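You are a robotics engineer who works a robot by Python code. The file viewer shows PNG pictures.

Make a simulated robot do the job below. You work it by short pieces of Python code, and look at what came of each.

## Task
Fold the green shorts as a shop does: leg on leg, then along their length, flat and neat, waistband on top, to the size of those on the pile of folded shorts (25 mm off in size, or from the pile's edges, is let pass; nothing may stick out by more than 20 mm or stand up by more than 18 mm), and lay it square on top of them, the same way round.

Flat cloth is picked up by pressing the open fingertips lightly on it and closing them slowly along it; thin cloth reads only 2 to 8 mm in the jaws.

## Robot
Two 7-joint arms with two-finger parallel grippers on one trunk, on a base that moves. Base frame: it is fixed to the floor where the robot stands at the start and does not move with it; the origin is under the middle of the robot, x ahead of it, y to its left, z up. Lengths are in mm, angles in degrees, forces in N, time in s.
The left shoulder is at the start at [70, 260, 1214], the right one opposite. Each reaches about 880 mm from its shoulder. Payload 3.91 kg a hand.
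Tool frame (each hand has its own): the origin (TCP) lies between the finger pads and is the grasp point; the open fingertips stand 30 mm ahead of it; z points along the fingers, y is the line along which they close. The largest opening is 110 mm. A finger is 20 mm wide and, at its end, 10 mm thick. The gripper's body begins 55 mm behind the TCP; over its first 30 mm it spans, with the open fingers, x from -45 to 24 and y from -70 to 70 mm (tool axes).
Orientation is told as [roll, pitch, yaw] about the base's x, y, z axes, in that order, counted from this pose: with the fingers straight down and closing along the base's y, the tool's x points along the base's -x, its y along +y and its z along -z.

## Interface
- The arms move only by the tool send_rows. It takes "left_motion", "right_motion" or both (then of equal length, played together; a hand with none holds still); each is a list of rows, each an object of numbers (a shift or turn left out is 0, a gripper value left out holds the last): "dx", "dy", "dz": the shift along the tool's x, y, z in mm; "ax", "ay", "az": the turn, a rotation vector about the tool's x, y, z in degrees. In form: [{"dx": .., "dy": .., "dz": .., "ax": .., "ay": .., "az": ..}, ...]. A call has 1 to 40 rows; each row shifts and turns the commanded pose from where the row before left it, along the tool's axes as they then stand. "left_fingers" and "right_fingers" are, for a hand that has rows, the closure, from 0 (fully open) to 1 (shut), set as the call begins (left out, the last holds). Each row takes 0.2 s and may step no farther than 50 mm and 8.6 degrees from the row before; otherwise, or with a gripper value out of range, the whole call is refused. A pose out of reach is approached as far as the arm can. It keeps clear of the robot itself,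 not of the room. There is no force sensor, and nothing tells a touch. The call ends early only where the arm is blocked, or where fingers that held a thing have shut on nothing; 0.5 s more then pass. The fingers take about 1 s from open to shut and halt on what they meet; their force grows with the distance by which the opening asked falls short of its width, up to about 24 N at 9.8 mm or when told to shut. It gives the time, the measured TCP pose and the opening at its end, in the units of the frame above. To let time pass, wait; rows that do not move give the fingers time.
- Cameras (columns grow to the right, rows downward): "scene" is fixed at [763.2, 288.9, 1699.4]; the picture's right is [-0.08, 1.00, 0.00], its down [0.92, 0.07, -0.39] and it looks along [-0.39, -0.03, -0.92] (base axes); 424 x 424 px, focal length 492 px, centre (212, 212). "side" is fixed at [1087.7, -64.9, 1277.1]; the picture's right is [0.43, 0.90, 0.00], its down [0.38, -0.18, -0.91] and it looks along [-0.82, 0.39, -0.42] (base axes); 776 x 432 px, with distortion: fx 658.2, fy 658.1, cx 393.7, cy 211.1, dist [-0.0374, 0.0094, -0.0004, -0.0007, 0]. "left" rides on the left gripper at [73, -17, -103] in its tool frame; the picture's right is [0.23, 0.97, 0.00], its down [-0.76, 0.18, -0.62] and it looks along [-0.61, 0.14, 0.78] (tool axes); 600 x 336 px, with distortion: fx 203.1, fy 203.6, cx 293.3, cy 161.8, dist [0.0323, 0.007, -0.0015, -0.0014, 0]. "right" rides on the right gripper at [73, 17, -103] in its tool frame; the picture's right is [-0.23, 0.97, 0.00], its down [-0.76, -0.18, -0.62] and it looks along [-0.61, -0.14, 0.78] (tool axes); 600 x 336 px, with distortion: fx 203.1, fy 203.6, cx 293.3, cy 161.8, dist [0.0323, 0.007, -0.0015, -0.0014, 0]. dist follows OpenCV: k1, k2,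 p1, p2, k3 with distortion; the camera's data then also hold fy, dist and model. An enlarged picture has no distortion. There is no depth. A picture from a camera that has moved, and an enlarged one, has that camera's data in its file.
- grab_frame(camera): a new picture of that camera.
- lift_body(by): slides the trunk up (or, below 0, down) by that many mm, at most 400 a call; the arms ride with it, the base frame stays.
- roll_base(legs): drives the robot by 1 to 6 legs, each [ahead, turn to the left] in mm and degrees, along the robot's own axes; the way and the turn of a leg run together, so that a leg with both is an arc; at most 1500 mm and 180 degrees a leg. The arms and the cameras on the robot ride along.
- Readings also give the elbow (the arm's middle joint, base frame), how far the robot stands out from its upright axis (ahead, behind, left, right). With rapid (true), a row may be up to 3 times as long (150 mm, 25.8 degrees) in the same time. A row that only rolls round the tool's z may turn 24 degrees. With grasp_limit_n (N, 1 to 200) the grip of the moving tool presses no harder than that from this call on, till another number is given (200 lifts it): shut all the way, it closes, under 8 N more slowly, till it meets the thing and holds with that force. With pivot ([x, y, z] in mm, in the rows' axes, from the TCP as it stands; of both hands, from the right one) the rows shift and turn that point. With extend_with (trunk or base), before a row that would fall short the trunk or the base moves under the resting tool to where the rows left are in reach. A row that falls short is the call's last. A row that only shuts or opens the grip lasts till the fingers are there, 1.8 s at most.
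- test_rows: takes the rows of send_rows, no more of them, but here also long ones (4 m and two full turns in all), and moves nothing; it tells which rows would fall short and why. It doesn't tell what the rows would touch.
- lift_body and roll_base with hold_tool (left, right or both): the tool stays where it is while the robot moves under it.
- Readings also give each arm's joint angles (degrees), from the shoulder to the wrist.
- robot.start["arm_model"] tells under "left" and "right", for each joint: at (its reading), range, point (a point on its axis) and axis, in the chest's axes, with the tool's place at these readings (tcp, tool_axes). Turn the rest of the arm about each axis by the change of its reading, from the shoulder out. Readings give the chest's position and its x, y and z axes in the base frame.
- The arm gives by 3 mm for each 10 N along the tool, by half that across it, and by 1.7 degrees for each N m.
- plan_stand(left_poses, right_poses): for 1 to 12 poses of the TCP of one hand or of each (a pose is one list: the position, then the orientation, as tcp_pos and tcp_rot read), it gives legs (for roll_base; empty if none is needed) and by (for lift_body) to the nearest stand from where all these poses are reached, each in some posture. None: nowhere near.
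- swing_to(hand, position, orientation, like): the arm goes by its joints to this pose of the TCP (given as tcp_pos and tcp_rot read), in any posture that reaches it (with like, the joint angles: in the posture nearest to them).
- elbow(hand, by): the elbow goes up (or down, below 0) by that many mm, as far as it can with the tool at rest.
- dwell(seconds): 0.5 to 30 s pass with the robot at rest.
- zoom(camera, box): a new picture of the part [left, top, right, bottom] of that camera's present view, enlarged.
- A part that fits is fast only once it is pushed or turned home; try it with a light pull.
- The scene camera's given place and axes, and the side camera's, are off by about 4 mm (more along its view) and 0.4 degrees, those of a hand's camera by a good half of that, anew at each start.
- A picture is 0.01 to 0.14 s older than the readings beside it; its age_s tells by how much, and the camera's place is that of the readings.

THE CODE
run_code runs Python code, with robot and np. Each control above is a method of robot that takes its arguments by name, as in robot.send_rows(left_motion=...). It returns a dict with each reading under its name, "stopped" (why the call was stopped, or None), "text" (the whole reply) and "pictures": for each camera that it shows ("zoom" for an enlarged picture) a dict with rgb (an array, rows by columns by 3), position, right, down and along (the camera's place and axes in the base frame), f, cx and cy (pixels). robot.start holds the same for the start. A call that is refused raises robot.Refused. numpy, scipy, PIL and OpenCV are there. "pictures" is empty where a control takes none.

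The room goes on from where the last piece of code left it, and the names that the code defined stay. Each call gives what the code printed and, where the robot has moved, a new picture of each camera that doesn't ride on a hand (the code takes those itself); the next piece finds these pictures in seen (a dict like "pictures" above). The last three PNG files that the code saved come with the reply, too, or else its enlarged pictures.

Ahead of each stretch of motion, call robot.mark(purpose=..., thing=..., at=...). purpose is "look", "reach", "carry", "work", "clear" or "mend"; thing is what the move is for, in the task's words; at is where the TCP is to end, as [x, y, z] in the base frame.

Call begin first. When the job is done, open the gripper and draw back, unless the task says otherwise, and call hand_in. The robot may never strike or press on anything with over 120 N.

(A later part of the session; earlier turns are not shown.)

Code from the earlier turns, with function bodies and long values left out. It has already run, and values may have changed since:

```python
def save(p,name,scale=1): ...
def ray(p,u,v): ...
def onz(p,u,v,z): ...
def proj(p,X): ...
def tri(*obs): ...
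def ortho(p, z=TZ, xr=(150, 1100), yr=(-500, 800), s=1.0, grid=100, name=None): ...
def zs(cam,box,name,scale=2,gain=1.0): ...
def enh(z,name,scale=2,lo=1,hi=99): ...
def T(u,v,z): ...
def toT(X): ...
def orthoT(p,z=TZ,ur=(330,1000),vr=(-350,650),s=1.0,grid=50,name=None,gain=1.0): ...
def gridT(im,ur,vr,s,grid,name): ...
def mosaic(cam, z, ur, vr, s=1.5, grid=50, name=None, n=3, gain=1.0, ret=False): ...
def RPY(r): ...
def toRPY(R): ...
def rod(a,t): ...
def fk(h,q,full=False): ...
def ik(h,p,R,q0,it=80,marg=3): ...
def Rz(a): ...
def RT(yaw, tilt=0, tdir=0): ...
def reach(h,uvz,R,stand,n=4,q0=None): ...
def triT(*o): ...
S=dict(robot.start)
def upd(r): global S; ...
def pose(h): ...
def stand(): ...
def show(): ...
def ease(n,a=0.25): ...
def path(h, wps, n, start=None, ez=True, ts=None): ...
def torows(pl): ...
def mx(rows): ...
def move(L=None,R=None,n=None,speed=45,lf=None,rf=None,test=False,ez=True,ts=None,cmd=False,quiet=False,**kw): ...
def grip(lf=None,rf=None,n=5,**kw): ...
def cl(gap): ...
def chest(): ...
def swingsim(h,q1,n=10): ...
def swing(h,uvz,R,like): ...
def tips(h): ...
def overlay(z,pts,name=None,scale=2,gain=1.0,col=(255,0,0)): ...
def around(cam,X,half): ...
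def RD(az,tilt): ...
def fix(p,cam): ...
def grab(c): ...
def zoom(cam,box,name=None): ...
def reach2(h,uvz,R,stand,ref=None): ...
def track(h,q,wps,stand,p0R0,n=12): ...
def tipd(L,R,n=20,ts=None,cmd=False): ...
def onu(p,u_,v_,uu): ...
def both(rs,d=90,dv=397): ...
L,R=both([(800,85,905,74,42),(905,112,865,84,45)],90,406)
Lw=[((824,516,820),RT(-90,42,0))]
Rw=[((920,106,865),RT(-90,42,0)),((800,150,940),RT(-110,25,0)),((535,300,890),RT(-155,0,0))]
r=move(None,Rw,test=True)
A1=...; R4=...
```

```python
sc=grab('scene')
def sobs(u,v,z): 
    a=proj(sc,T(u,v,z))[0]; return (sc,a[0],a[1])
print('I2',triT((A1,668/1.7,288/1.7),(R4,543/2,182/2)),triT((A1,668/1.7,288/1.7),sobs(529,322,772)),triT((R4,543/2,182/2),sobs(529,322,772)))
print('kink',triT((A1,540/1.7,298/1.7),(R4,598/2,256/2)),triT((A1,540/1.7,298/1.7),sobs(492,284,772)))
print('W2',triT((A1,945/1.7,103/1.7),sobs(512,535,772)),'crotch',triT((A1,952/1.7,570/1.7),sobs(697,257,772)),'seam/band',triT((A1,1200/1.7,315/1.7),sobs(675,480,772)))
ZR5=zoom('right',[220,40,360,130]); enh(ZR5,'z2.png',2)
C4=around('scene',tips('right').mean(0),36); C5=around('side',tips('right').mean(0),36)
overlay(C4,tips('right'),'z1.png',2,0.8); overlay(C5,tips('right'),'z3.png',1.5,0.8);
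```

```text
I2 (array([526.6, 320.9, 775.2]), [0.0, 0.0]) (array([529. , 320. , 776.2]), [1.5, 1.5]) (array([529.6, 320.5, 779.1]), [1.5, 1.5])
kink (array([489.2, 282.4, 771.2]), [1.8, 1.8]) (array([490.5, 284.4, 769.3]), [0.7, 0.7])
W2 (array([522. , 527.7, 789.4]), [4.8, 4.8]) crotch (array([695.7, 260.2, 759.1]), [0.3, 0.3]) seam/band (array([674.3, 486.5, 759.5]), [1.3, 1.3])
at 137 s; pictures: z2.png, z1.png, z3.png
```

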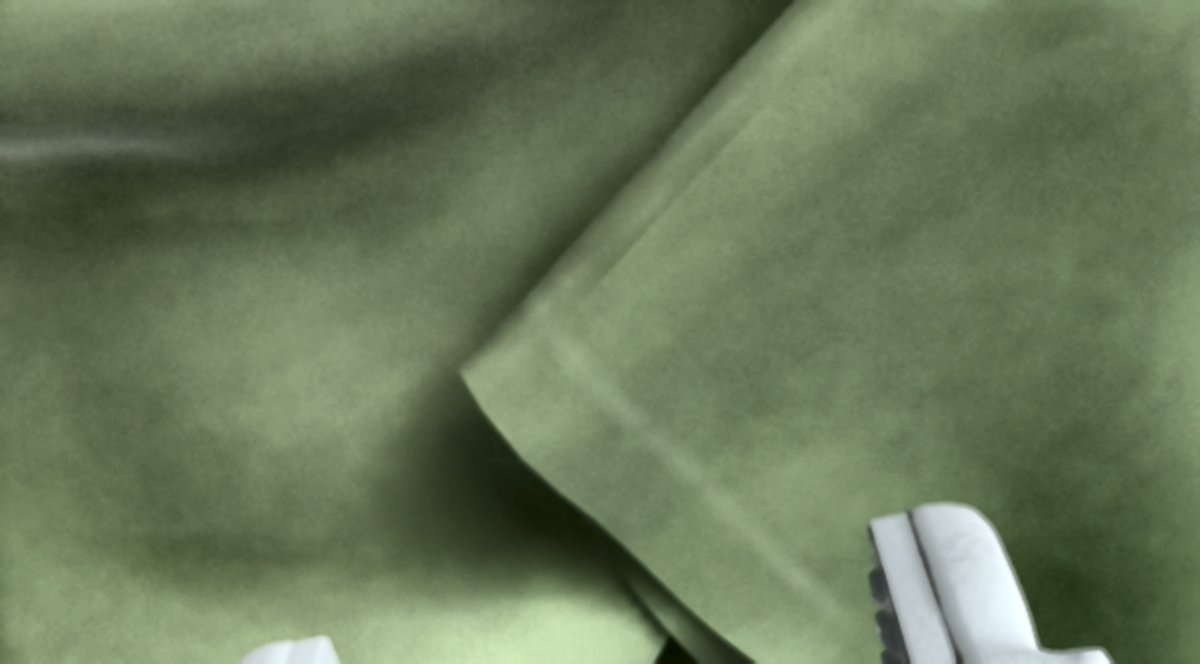

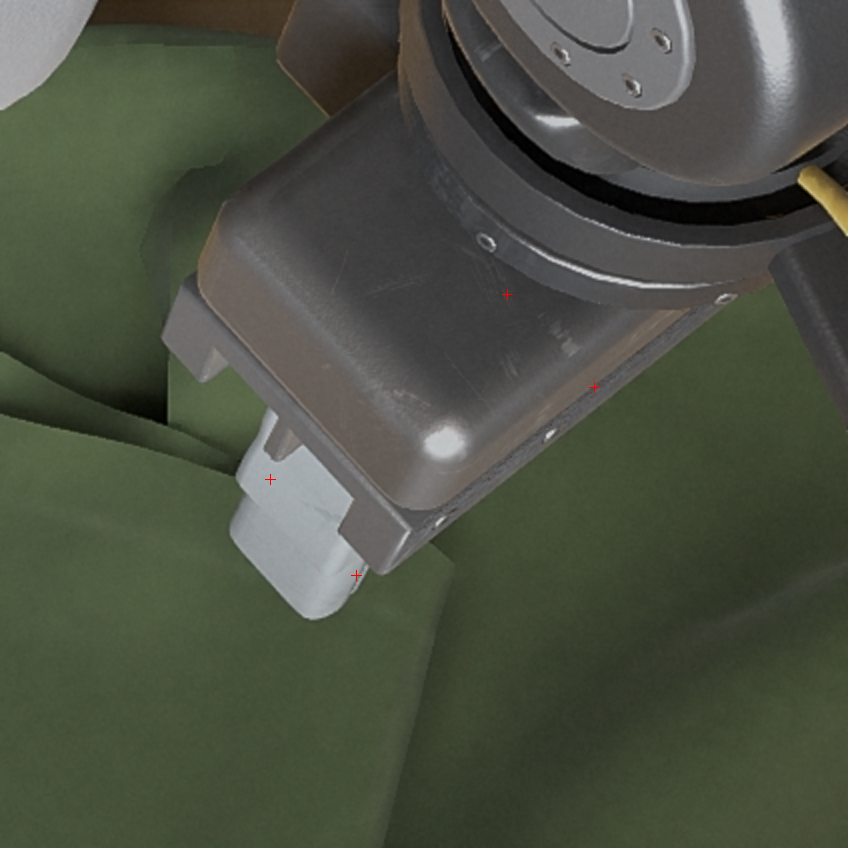

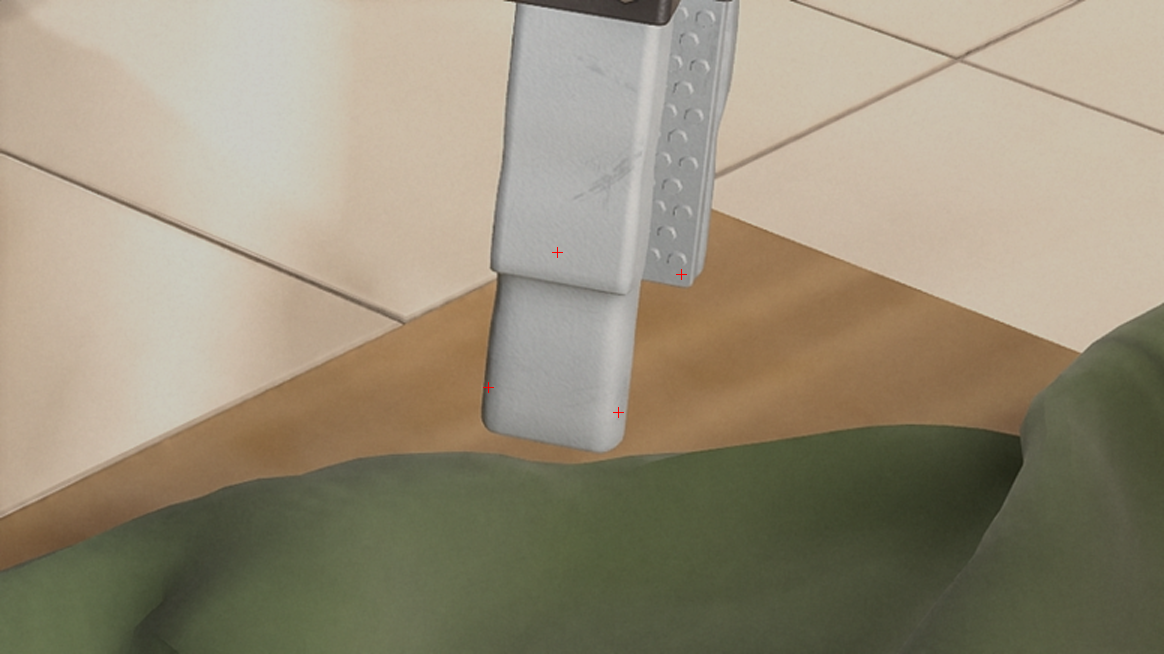

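```python
RF=RT(-155)
move(None,[((527.5,313,830),RF),((527.5,313,798),RF)],n=7)
zs('right',[200,60,380,180],'z1.png',2,1.3); zs('side',[450,230,620,330],'z2.png',1.6,1.4)
```

```text
rows 7
t 138.8 stopped None stand [ 136.3  287.2   -0.2 1189. ]
left T [823.9 516.8 819.9] z [ 67.   0. -74.] x [  0. 100.   1.] gap 3.1 q [88.5, 26.4, -123.7, 86.7, -32.1, -35.7, 53.2] elb [ 559.  694. 1163.]
right T [527.7 313.3 797.8] z [   0.    0. -100.] x [91. 42.  0.] gap 50.6 q [87.9, -7.5, -115.1, 100.6, -65.7, -6.5, -7.7] elb [ 579.  107. 1163.]
at 139 s; pictures: scene, side, z1.png, z2.png
```

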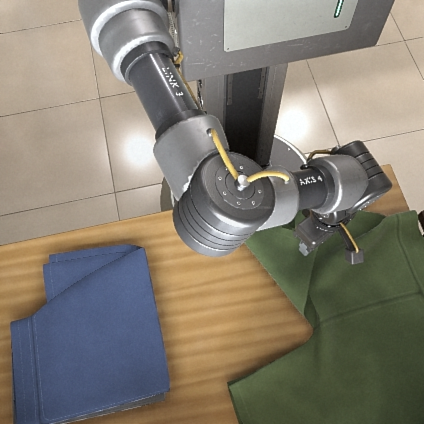

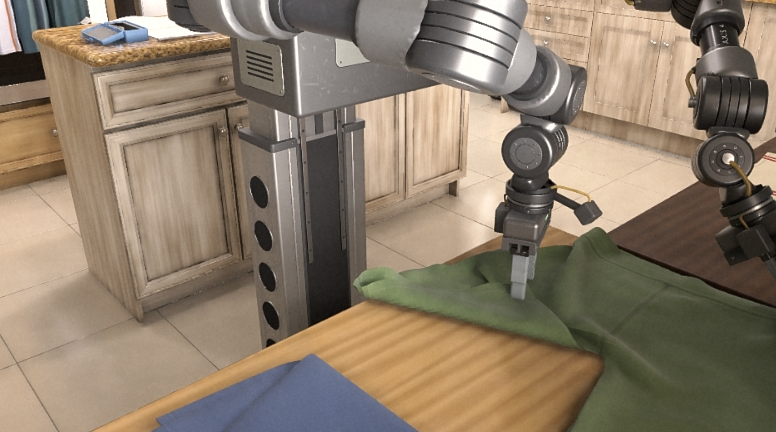

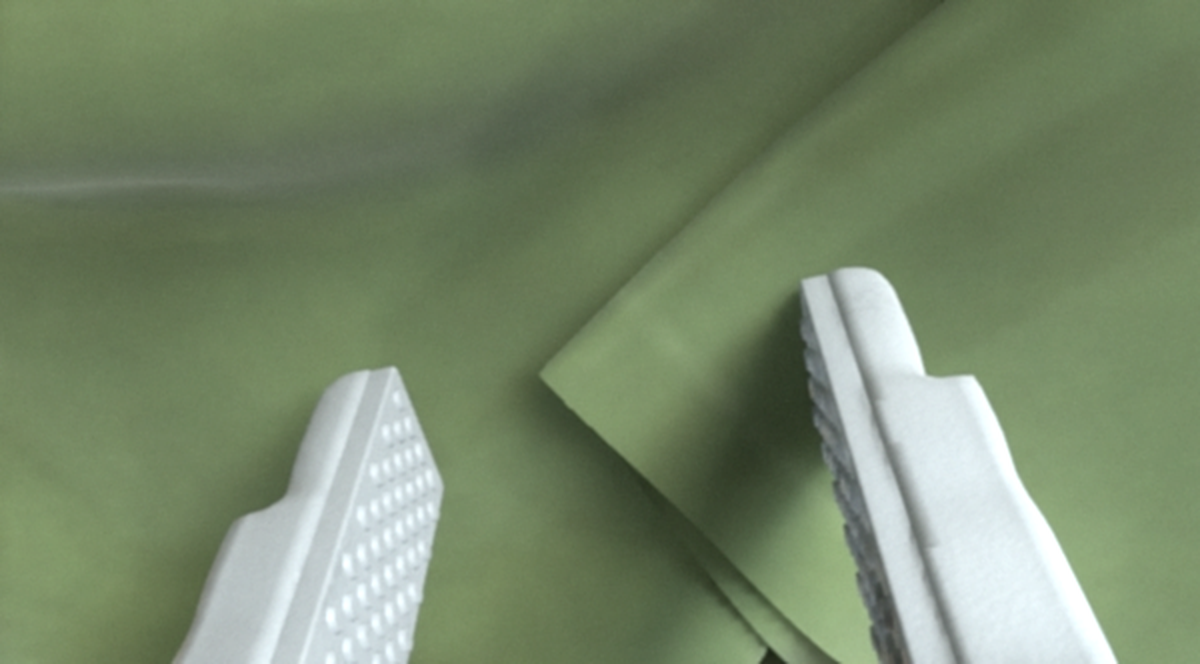

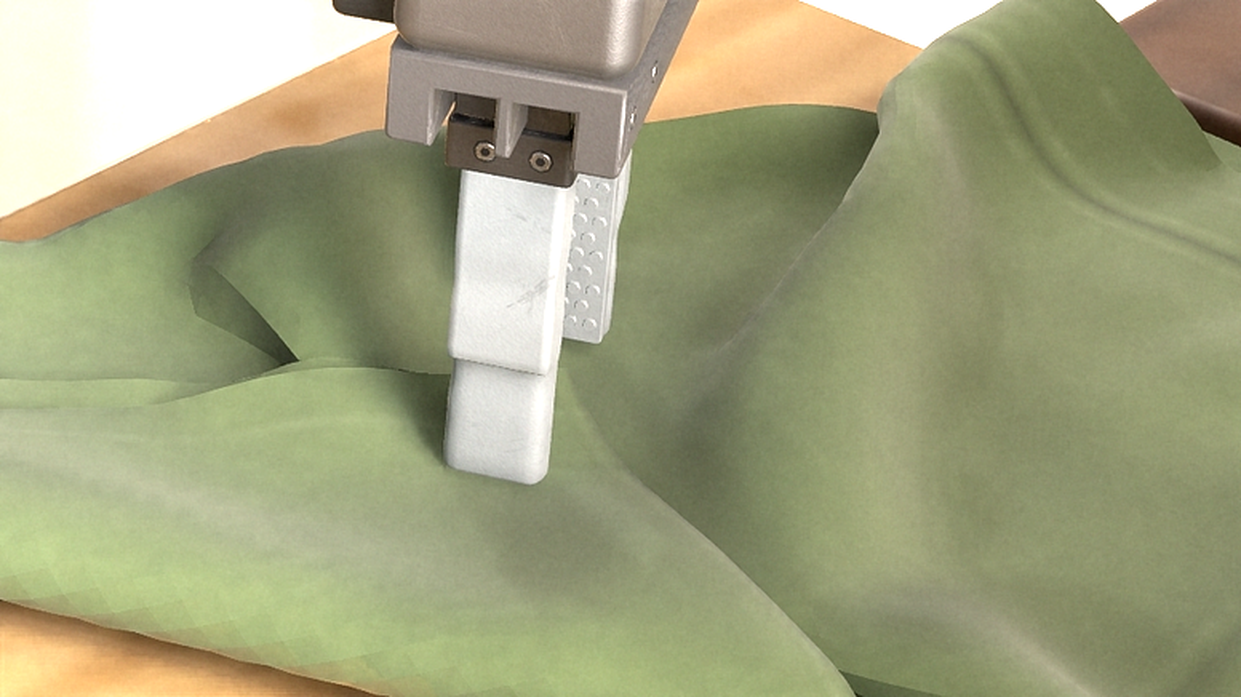

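```python
move(None,[((527.5,313,795.5),RF)],n=1,cmd=True,quiet=True); print(toT(S['right_tcp_pos']))
d=np.array([np.cos(np.radians(-65)),np.sin(np.radians(-65))])
move(None,[((527.5+9*d[0],313+9*d[1],795.5),RF)],n=1,cmd=True,rf=cl(28),quiet=True); print(toT(S['right_tcp_pos']),S['right_finger_gap'])
zs('right',[200,60,380,180],'z1.png',2,1.3)
```

```text
[527.8 313.6 796. ]
[531.9 305.7 795.9] 28.4
at 141 s; pictures: scene, side, z1.png
```

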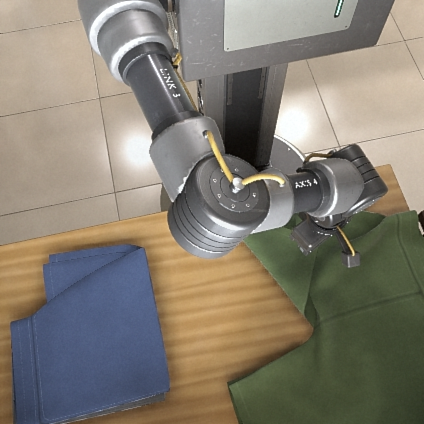

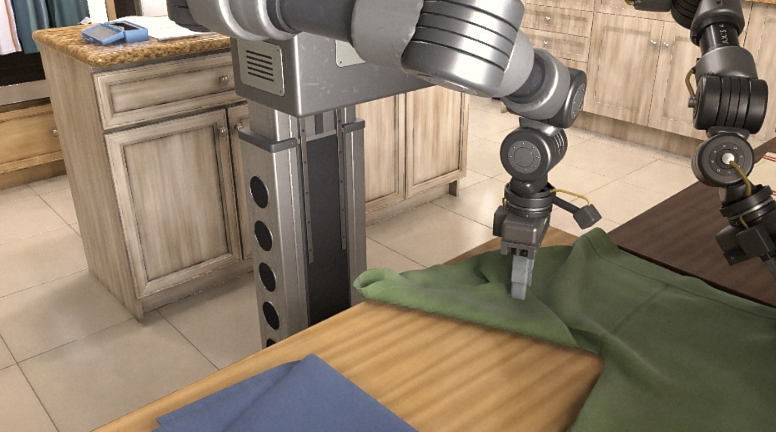

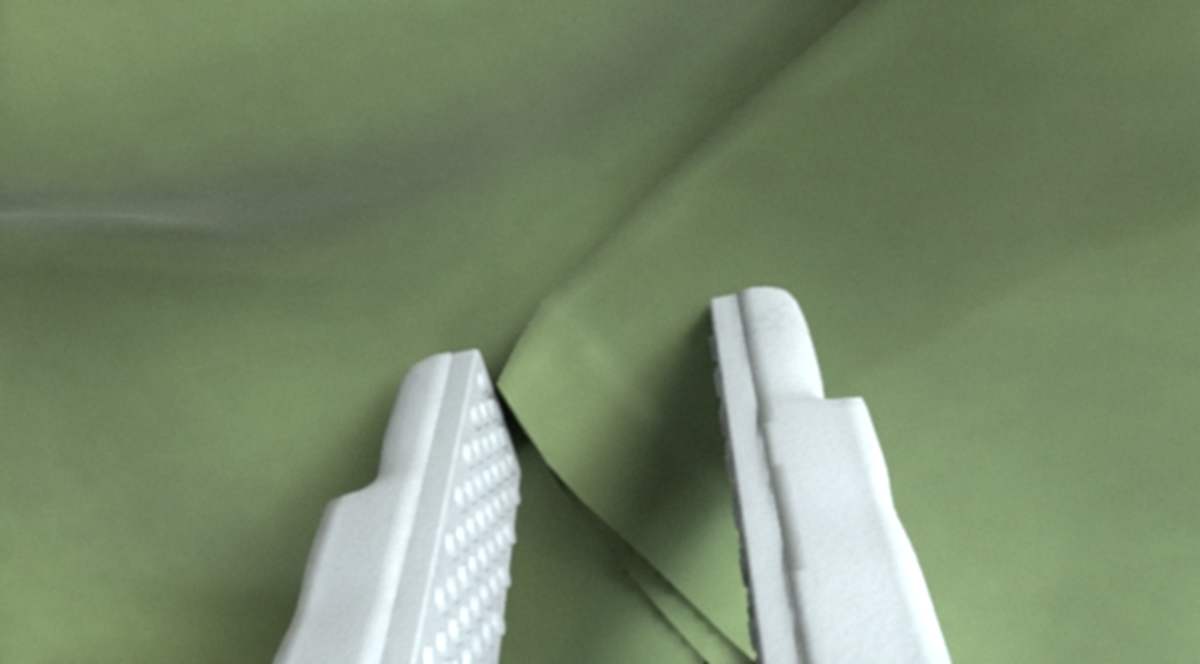

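```python
move(None,[((527.5+17*d[0],313+17*d[1],795.5),RF)],n=2,cmd=True,rf=1,quiet=True); print(toT(S['right_tcp_pos']),S['right_finger_gap'],S['time'])
zs('right',[200,60,380,180],'z1.png',2,1.3)
if S['right_finger_gap']<12:
    move(None,[((542,282,830),RF)],n=4,cmd=True)
    zs('right',[180,40,400,190],'z2.png',2,1.3); zs('side',[430,220,640,340],'z3.png',1.6,1.4)
```

```text
[535.  298.1 795.7] 2.9 141.9
rows 4
t 143.2 stopped None stand [ 136.3  287.2   -0.2 1189. ]
left T [823.9 516.8 819.9] z [ 67.   0. -74.] x [  0. 100.   1.] gap 3.1 q [88.5, 26.4, -123.7, 86.7, -32.2, -35.7, 53.2] elb [ 559.  694. 1163.]
right T [542.5 281.8 829.7] z [   0.   -0. -100.] x [91. 42.  0.] gap 2.9 q [91.9, -2.2, -113.1, 105.8, -67.1, -4.4, -8.1] elb [ 585.   72. 1190.]
at 143 s; pictures: scene, side, z1.png, z2.png, z3.png
```

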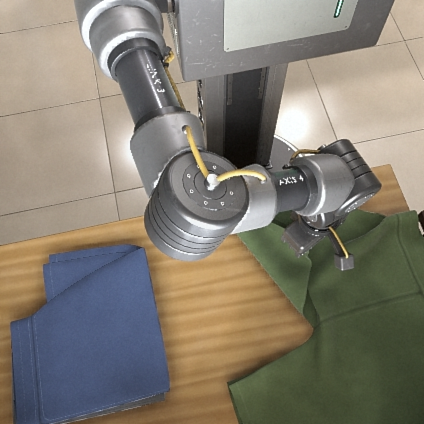

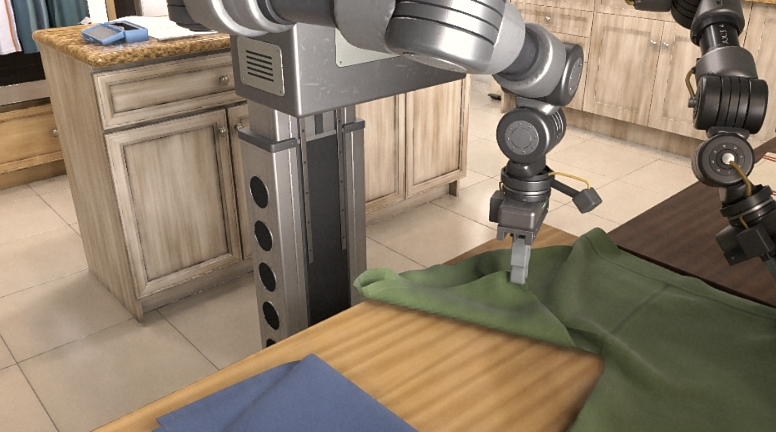

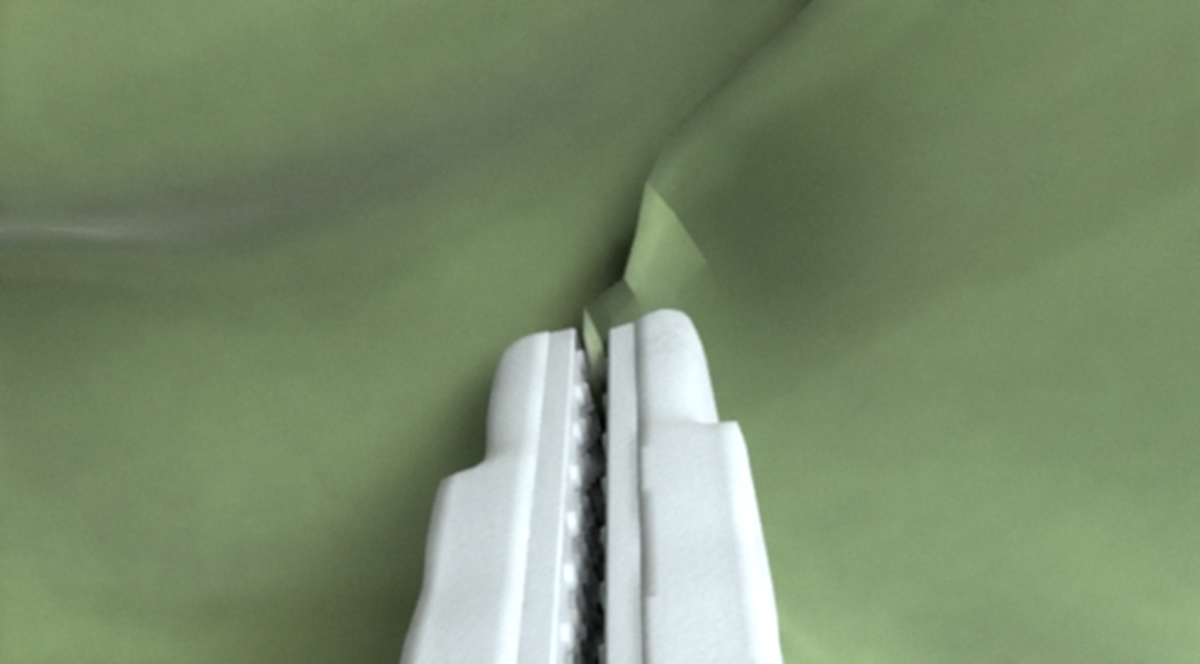

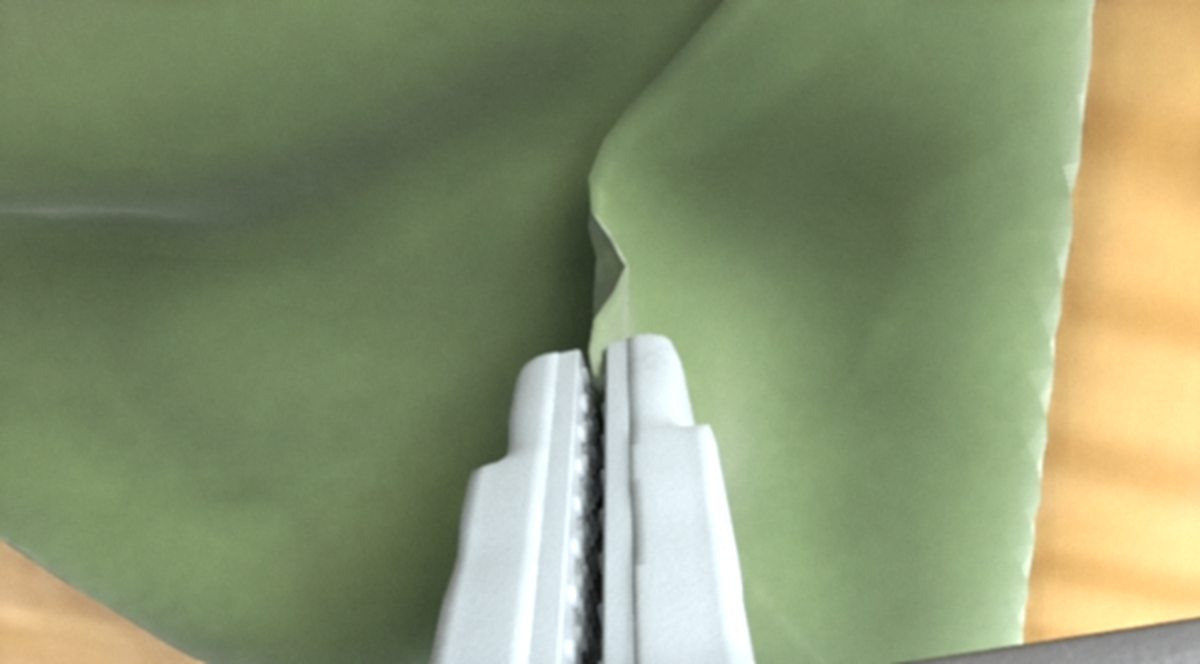

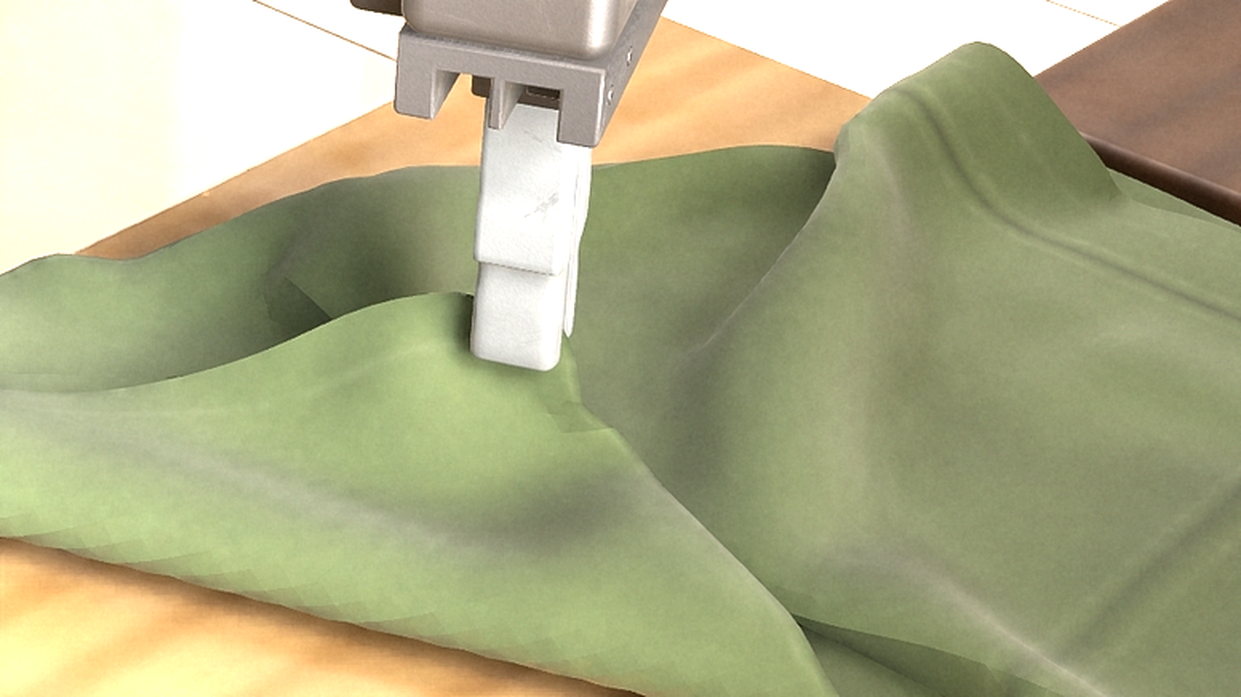

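```python
move(None,[((565,215,868),RF),((598,140,845),RF),((615,104,803),RF)],cmd=True,speed=25)
save(grab('right'),'r1.png',2); zs('side',[300,200,700,432],'z3.png',1.6,1.4); mosaic('scene',765,(330,850),(0,580),1.8,50,'o1.png',2,1.4)
```

```text
rows 12
t 146.1 stopped None stand [ 136.3  287.2   -0.2 1188.9]
left T [823.8 516.9 819.9] z [ 67.   0. -74.] x [  0. 100.   1.] gap 3.1 q [88.5, 26.4, -123.7, 86.7, -32.2, -35.7, 53.2] elb [ 559.  694. 1162.]
right T [614.9 103.5 802.2] z [   0.    0. -100.] x [91. 42.  0.] gap 2.9 q [91.7, 23.1, -120.1, 104.9, -60.9, -5.7, -35.0] elb [ 567.  -95. 1184.]
at 146 s; pictures: scene, side, r1.png, z3.png, o1.png
```

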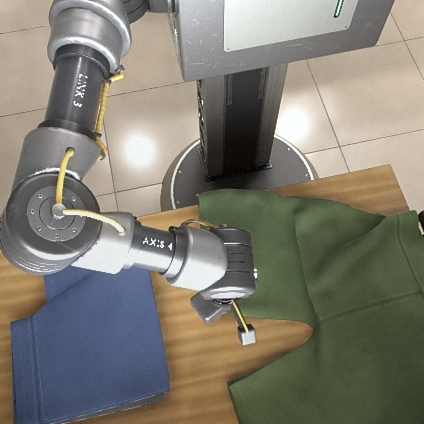

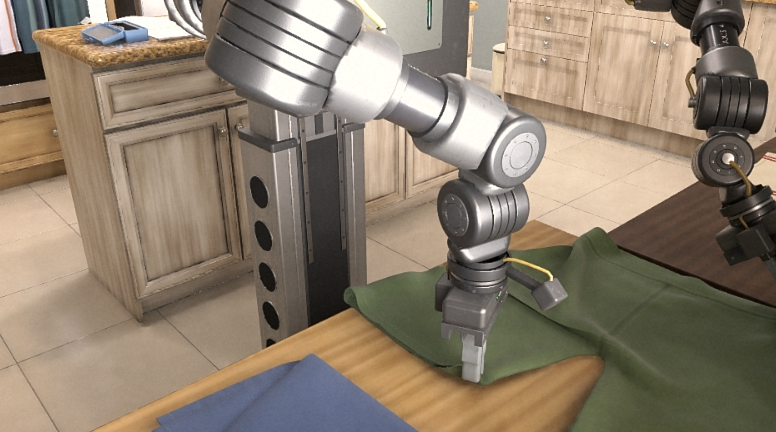

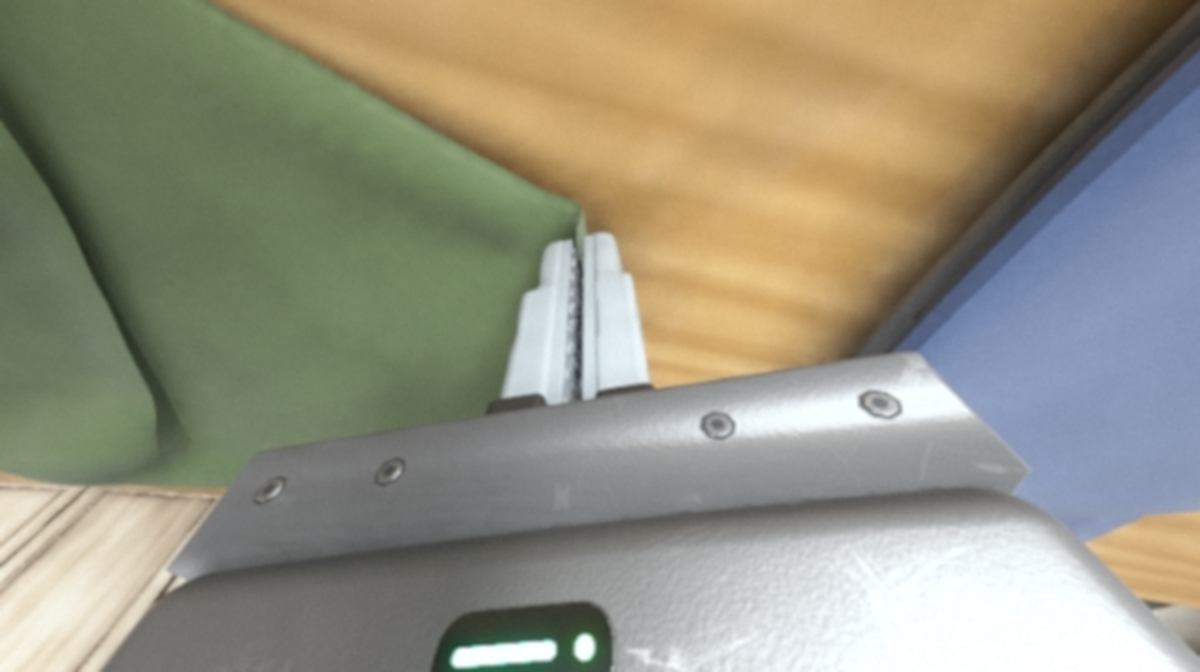

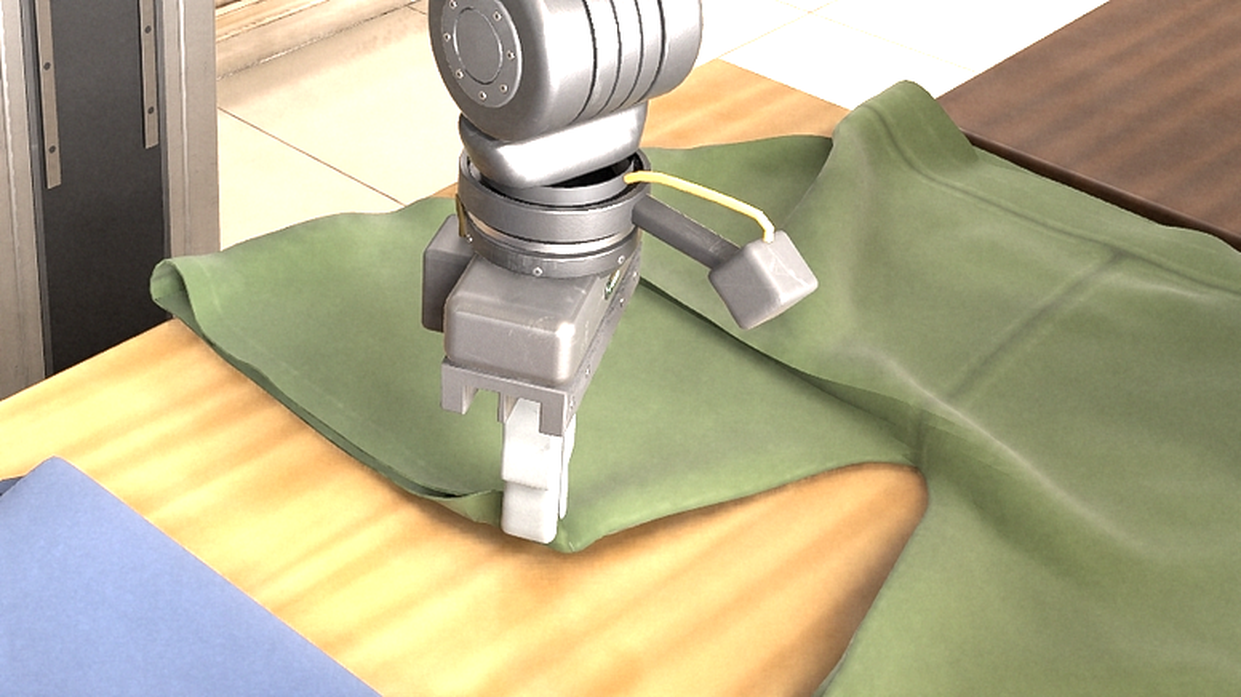

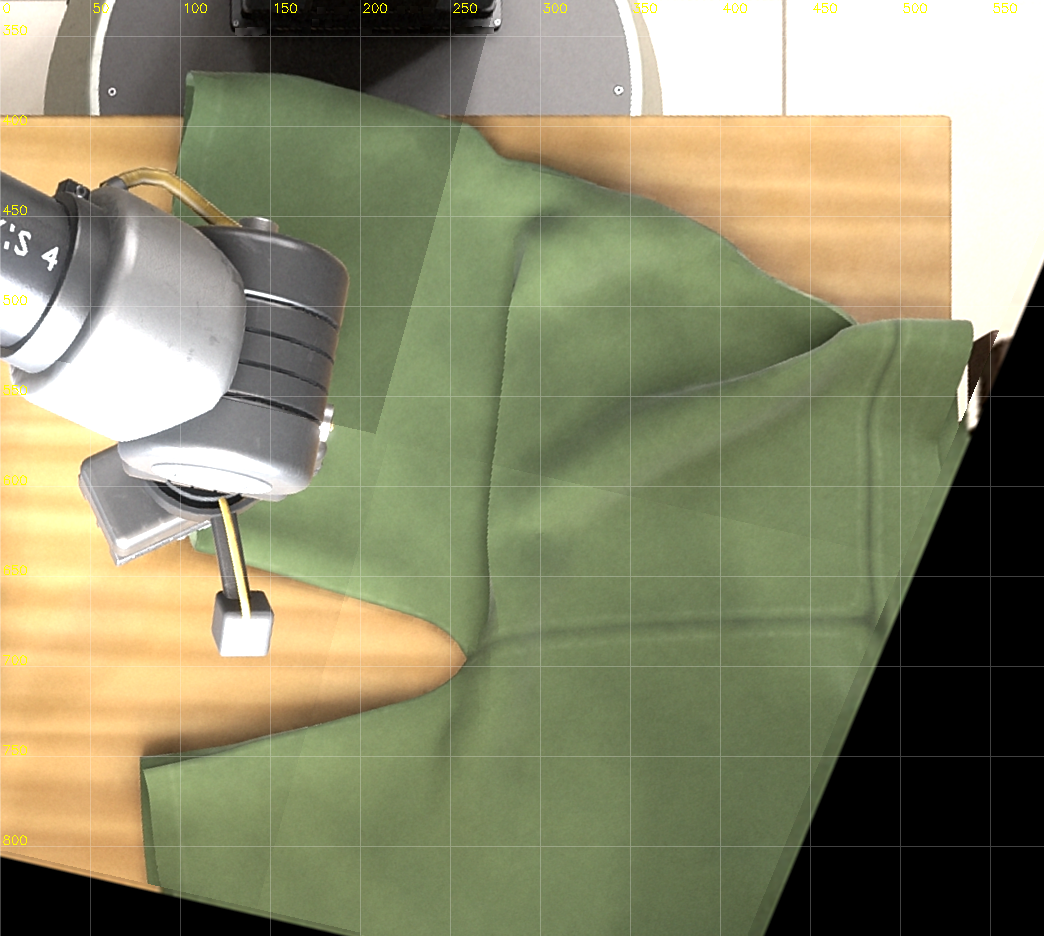

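```python
move(None,[((642,74,806),RT(-165))],cmd=True,n=5)
zs('side',[300,200,700,432],'z3.png',1.6,1.4); mosaic('scene',765,(330,850),(0,580),1.8,50,'o1.png',2,1.4)
```

```text
rows 5
t 147.6 stopped None stand [ 136.3  287.2   -0.2 1188.9]
left T [823.9 516.8 819.8] z [ 67.   0. -74.] x [  0. 100.   1.] gap 3.1 q [88.5, 26.4, -123.7, 86.7, -32.2, -35.7, 53.2] elb [ 559.  694. 1162.]
right T [641.8  73.9 804.4] z [  -0.    1. -100.] x [97. 26.  0.] gap 3.1 q [91.7, 26.5, -119.4, 99.7, -61.0, -2.8, -33.0] elb [ 559. -116. 1184.]
at 148 s; pictures: scene, side, z3.png, o1.png
```

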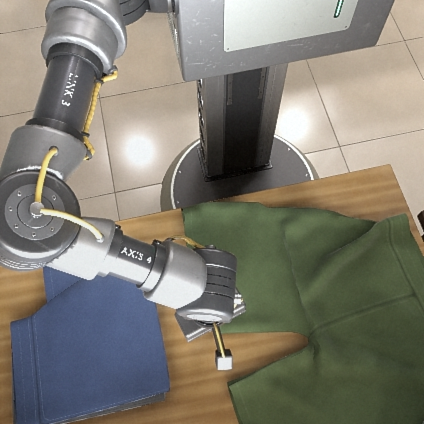

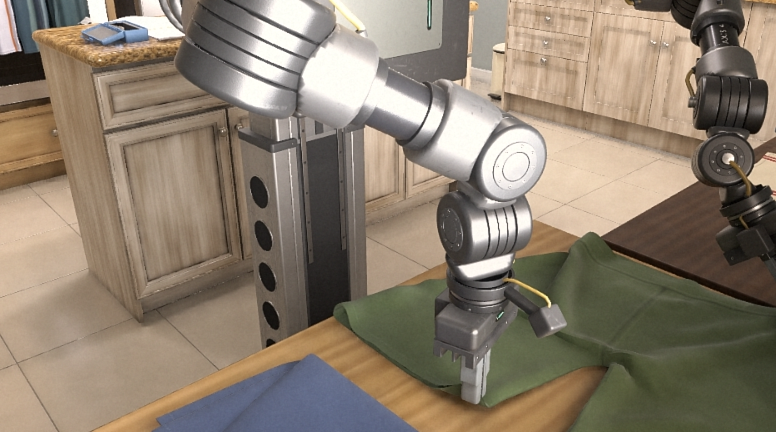

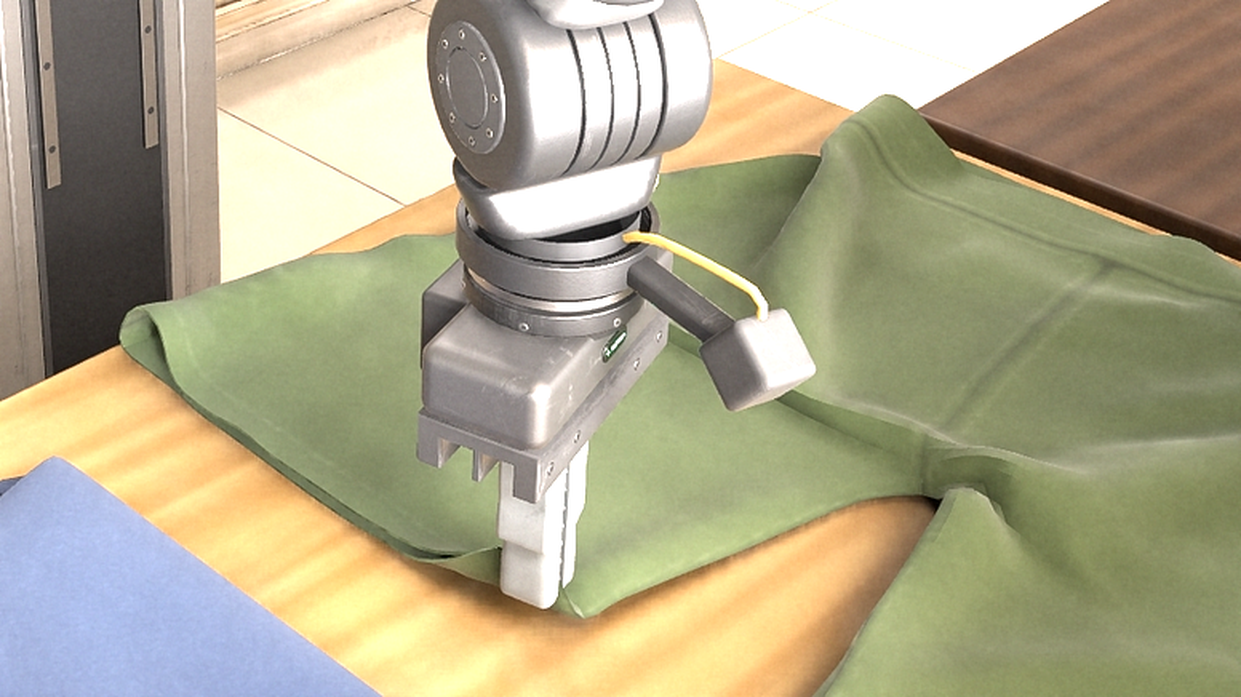

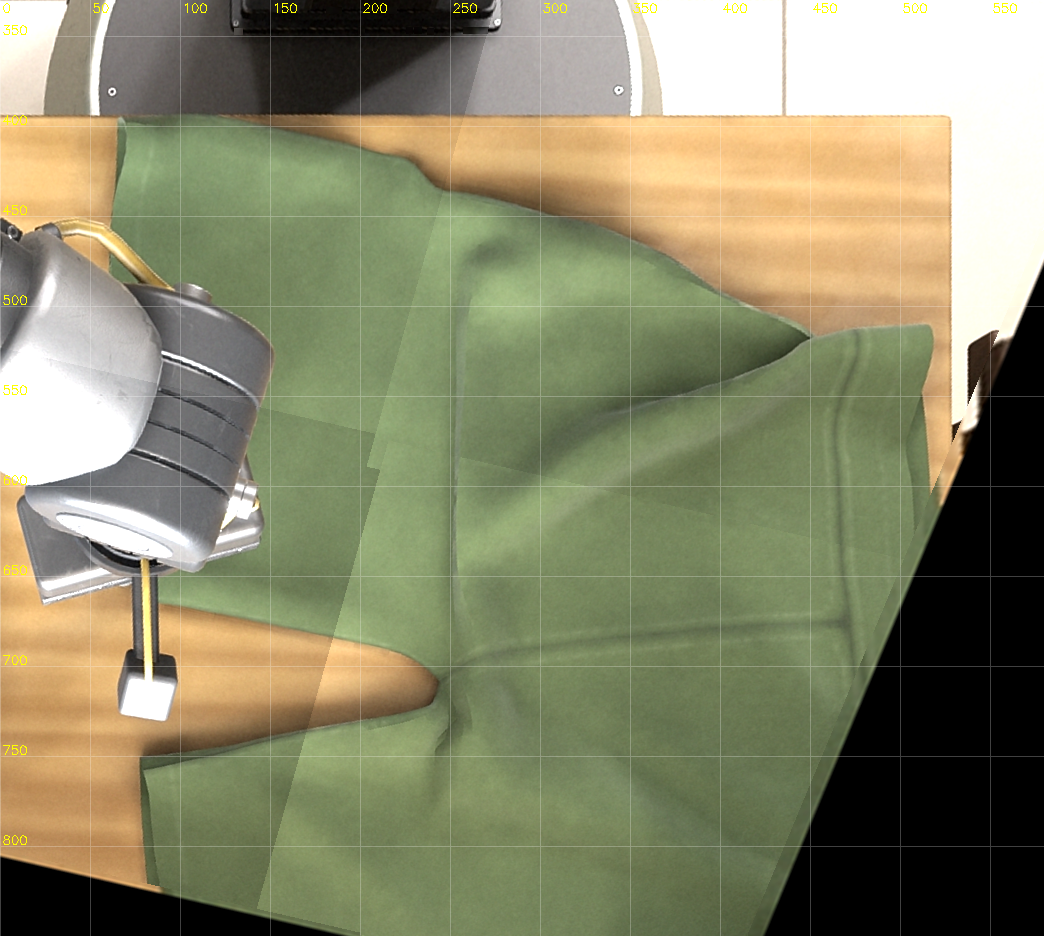

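```python
move(None,[((642,74,797),RT(-165))],cmd=True,n=1,rf=cl(34),quiet=True)
robot.mark(purpose='mend',thing='raised near end of the waistband',at=list(T(500,495,795)))
Rw=[((642,70,850),RT(-165)),((570,250,885),RT(-125)),((490,440,880),RT(-90,12,90))]
r=move(None,Rw,test=True,cmd=True)
print(reach2('right',(500,495,792),RT(-90),stand()),reach2('right',(480,505,792),RT(-90),stand()))
```

```text
15 [44.2  6.8] every row is in reach
(None, None, None) (None, None, None)
at 148 s; pictures: scene, side
```

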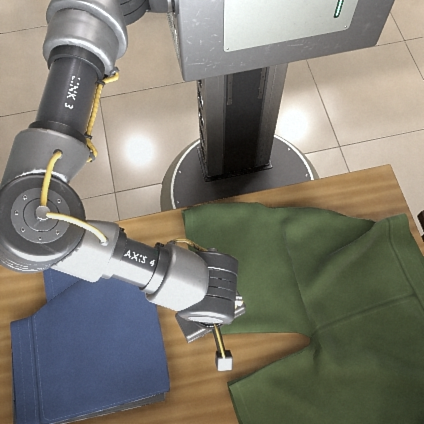

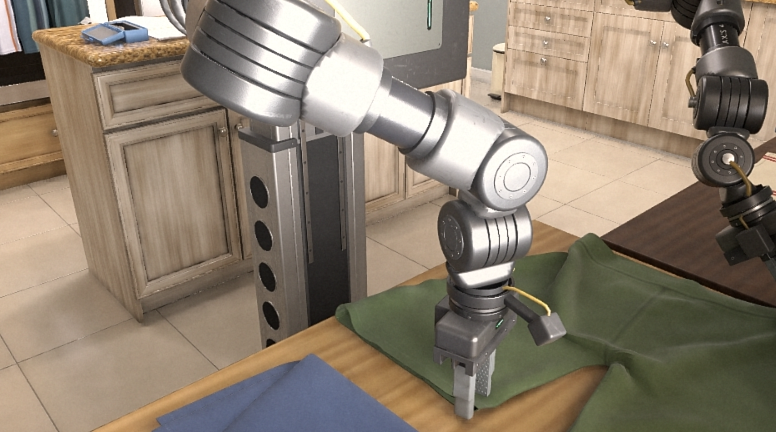

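```python
Rw=[((640,70,850),RT(-165)),((575,180,885),RT(-142)),((495,305,885),RT(-118))]
r=move(None,Rw,test=True,cmd=True)
st=(165,295,28,1189)
print(reach2('left',(824,517,820),RT(-90,42,0),st),reach2('right',(500,495,792),RT(-90),st),reach2('right',(965,100,792),RT(-90),st))
if 'every row' in r['text']:
    move(None,Rw,cmd=True,rf=cl(60))
    r=upd(robot.roll_base(legs=[[30,28]],hold_tool='left')); show()
    R5=grab('right'); save(R5,'r1.png',2); ZR6=zoom('right',[180,10,420,170]); enh(ZR6,'z1.png',2); A1=zs('side',[520,200,700,310],'z3.png',1.6,1.4)
```

```text
12 [41.8  5.7] every row is in reach
(16, array([ 62.,  -7., -72.,  52., -35., -41.,  -8.]), array([ 404.,  186., -164.])) (16, array([  86.,   -7., -114.,  100.,  -67.,   -8.,  -46.]), array([ 441., -189.,  -37.])) (12, array([  85.,   33., -135.,   33.,  -55.,   36., -138.]), array([ 396., -447.,  -53.]))
rows 12
t 151.3 stopped None stand [ 136.3  287.2   -0.2 1189. ]
left T [823.7 516.9 819.9] z [ 67.   0. -74.] x [  0. 100.   1.] gap 3.1 q [88.5, 26.4, -123.7, 86.7, -32.1, -35.7, 53.2] elb [ 559.  694. 1163.]
right T [495.  305.2 884.3] z [   0.   -0. -100.] x [47. 88.  0.] gap 59.9 q [99.7, -7.1, -109.4, 115.2, -67.4, 0.1, -31.2] elb [ 577.  104. 1241.]
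t 156.2 stopped None stand [ 168.5  297.9   27.7 1189.1]
left T [824.1 515.5 819.6] z [ 67.  -0. -74.] x [  0. 100.   0.] gap 3.1 q [82.2, -11.2, -118.9, 54.4, -31.1, -19.2, 38.8] elb [ 474.  639. 1125.]
right T [475.4 476.3 884.3] z [   0.    0. -100.] x [  0. 100.   0.] gap 59.9 q [99.5, -6.9, -109.3, 115.4, -67.5, -0.1, -31.4] elb [ 642.  336. 1240.]
at 156 s; pictures: scene, side, r1.png, z1.png, z3.png
```

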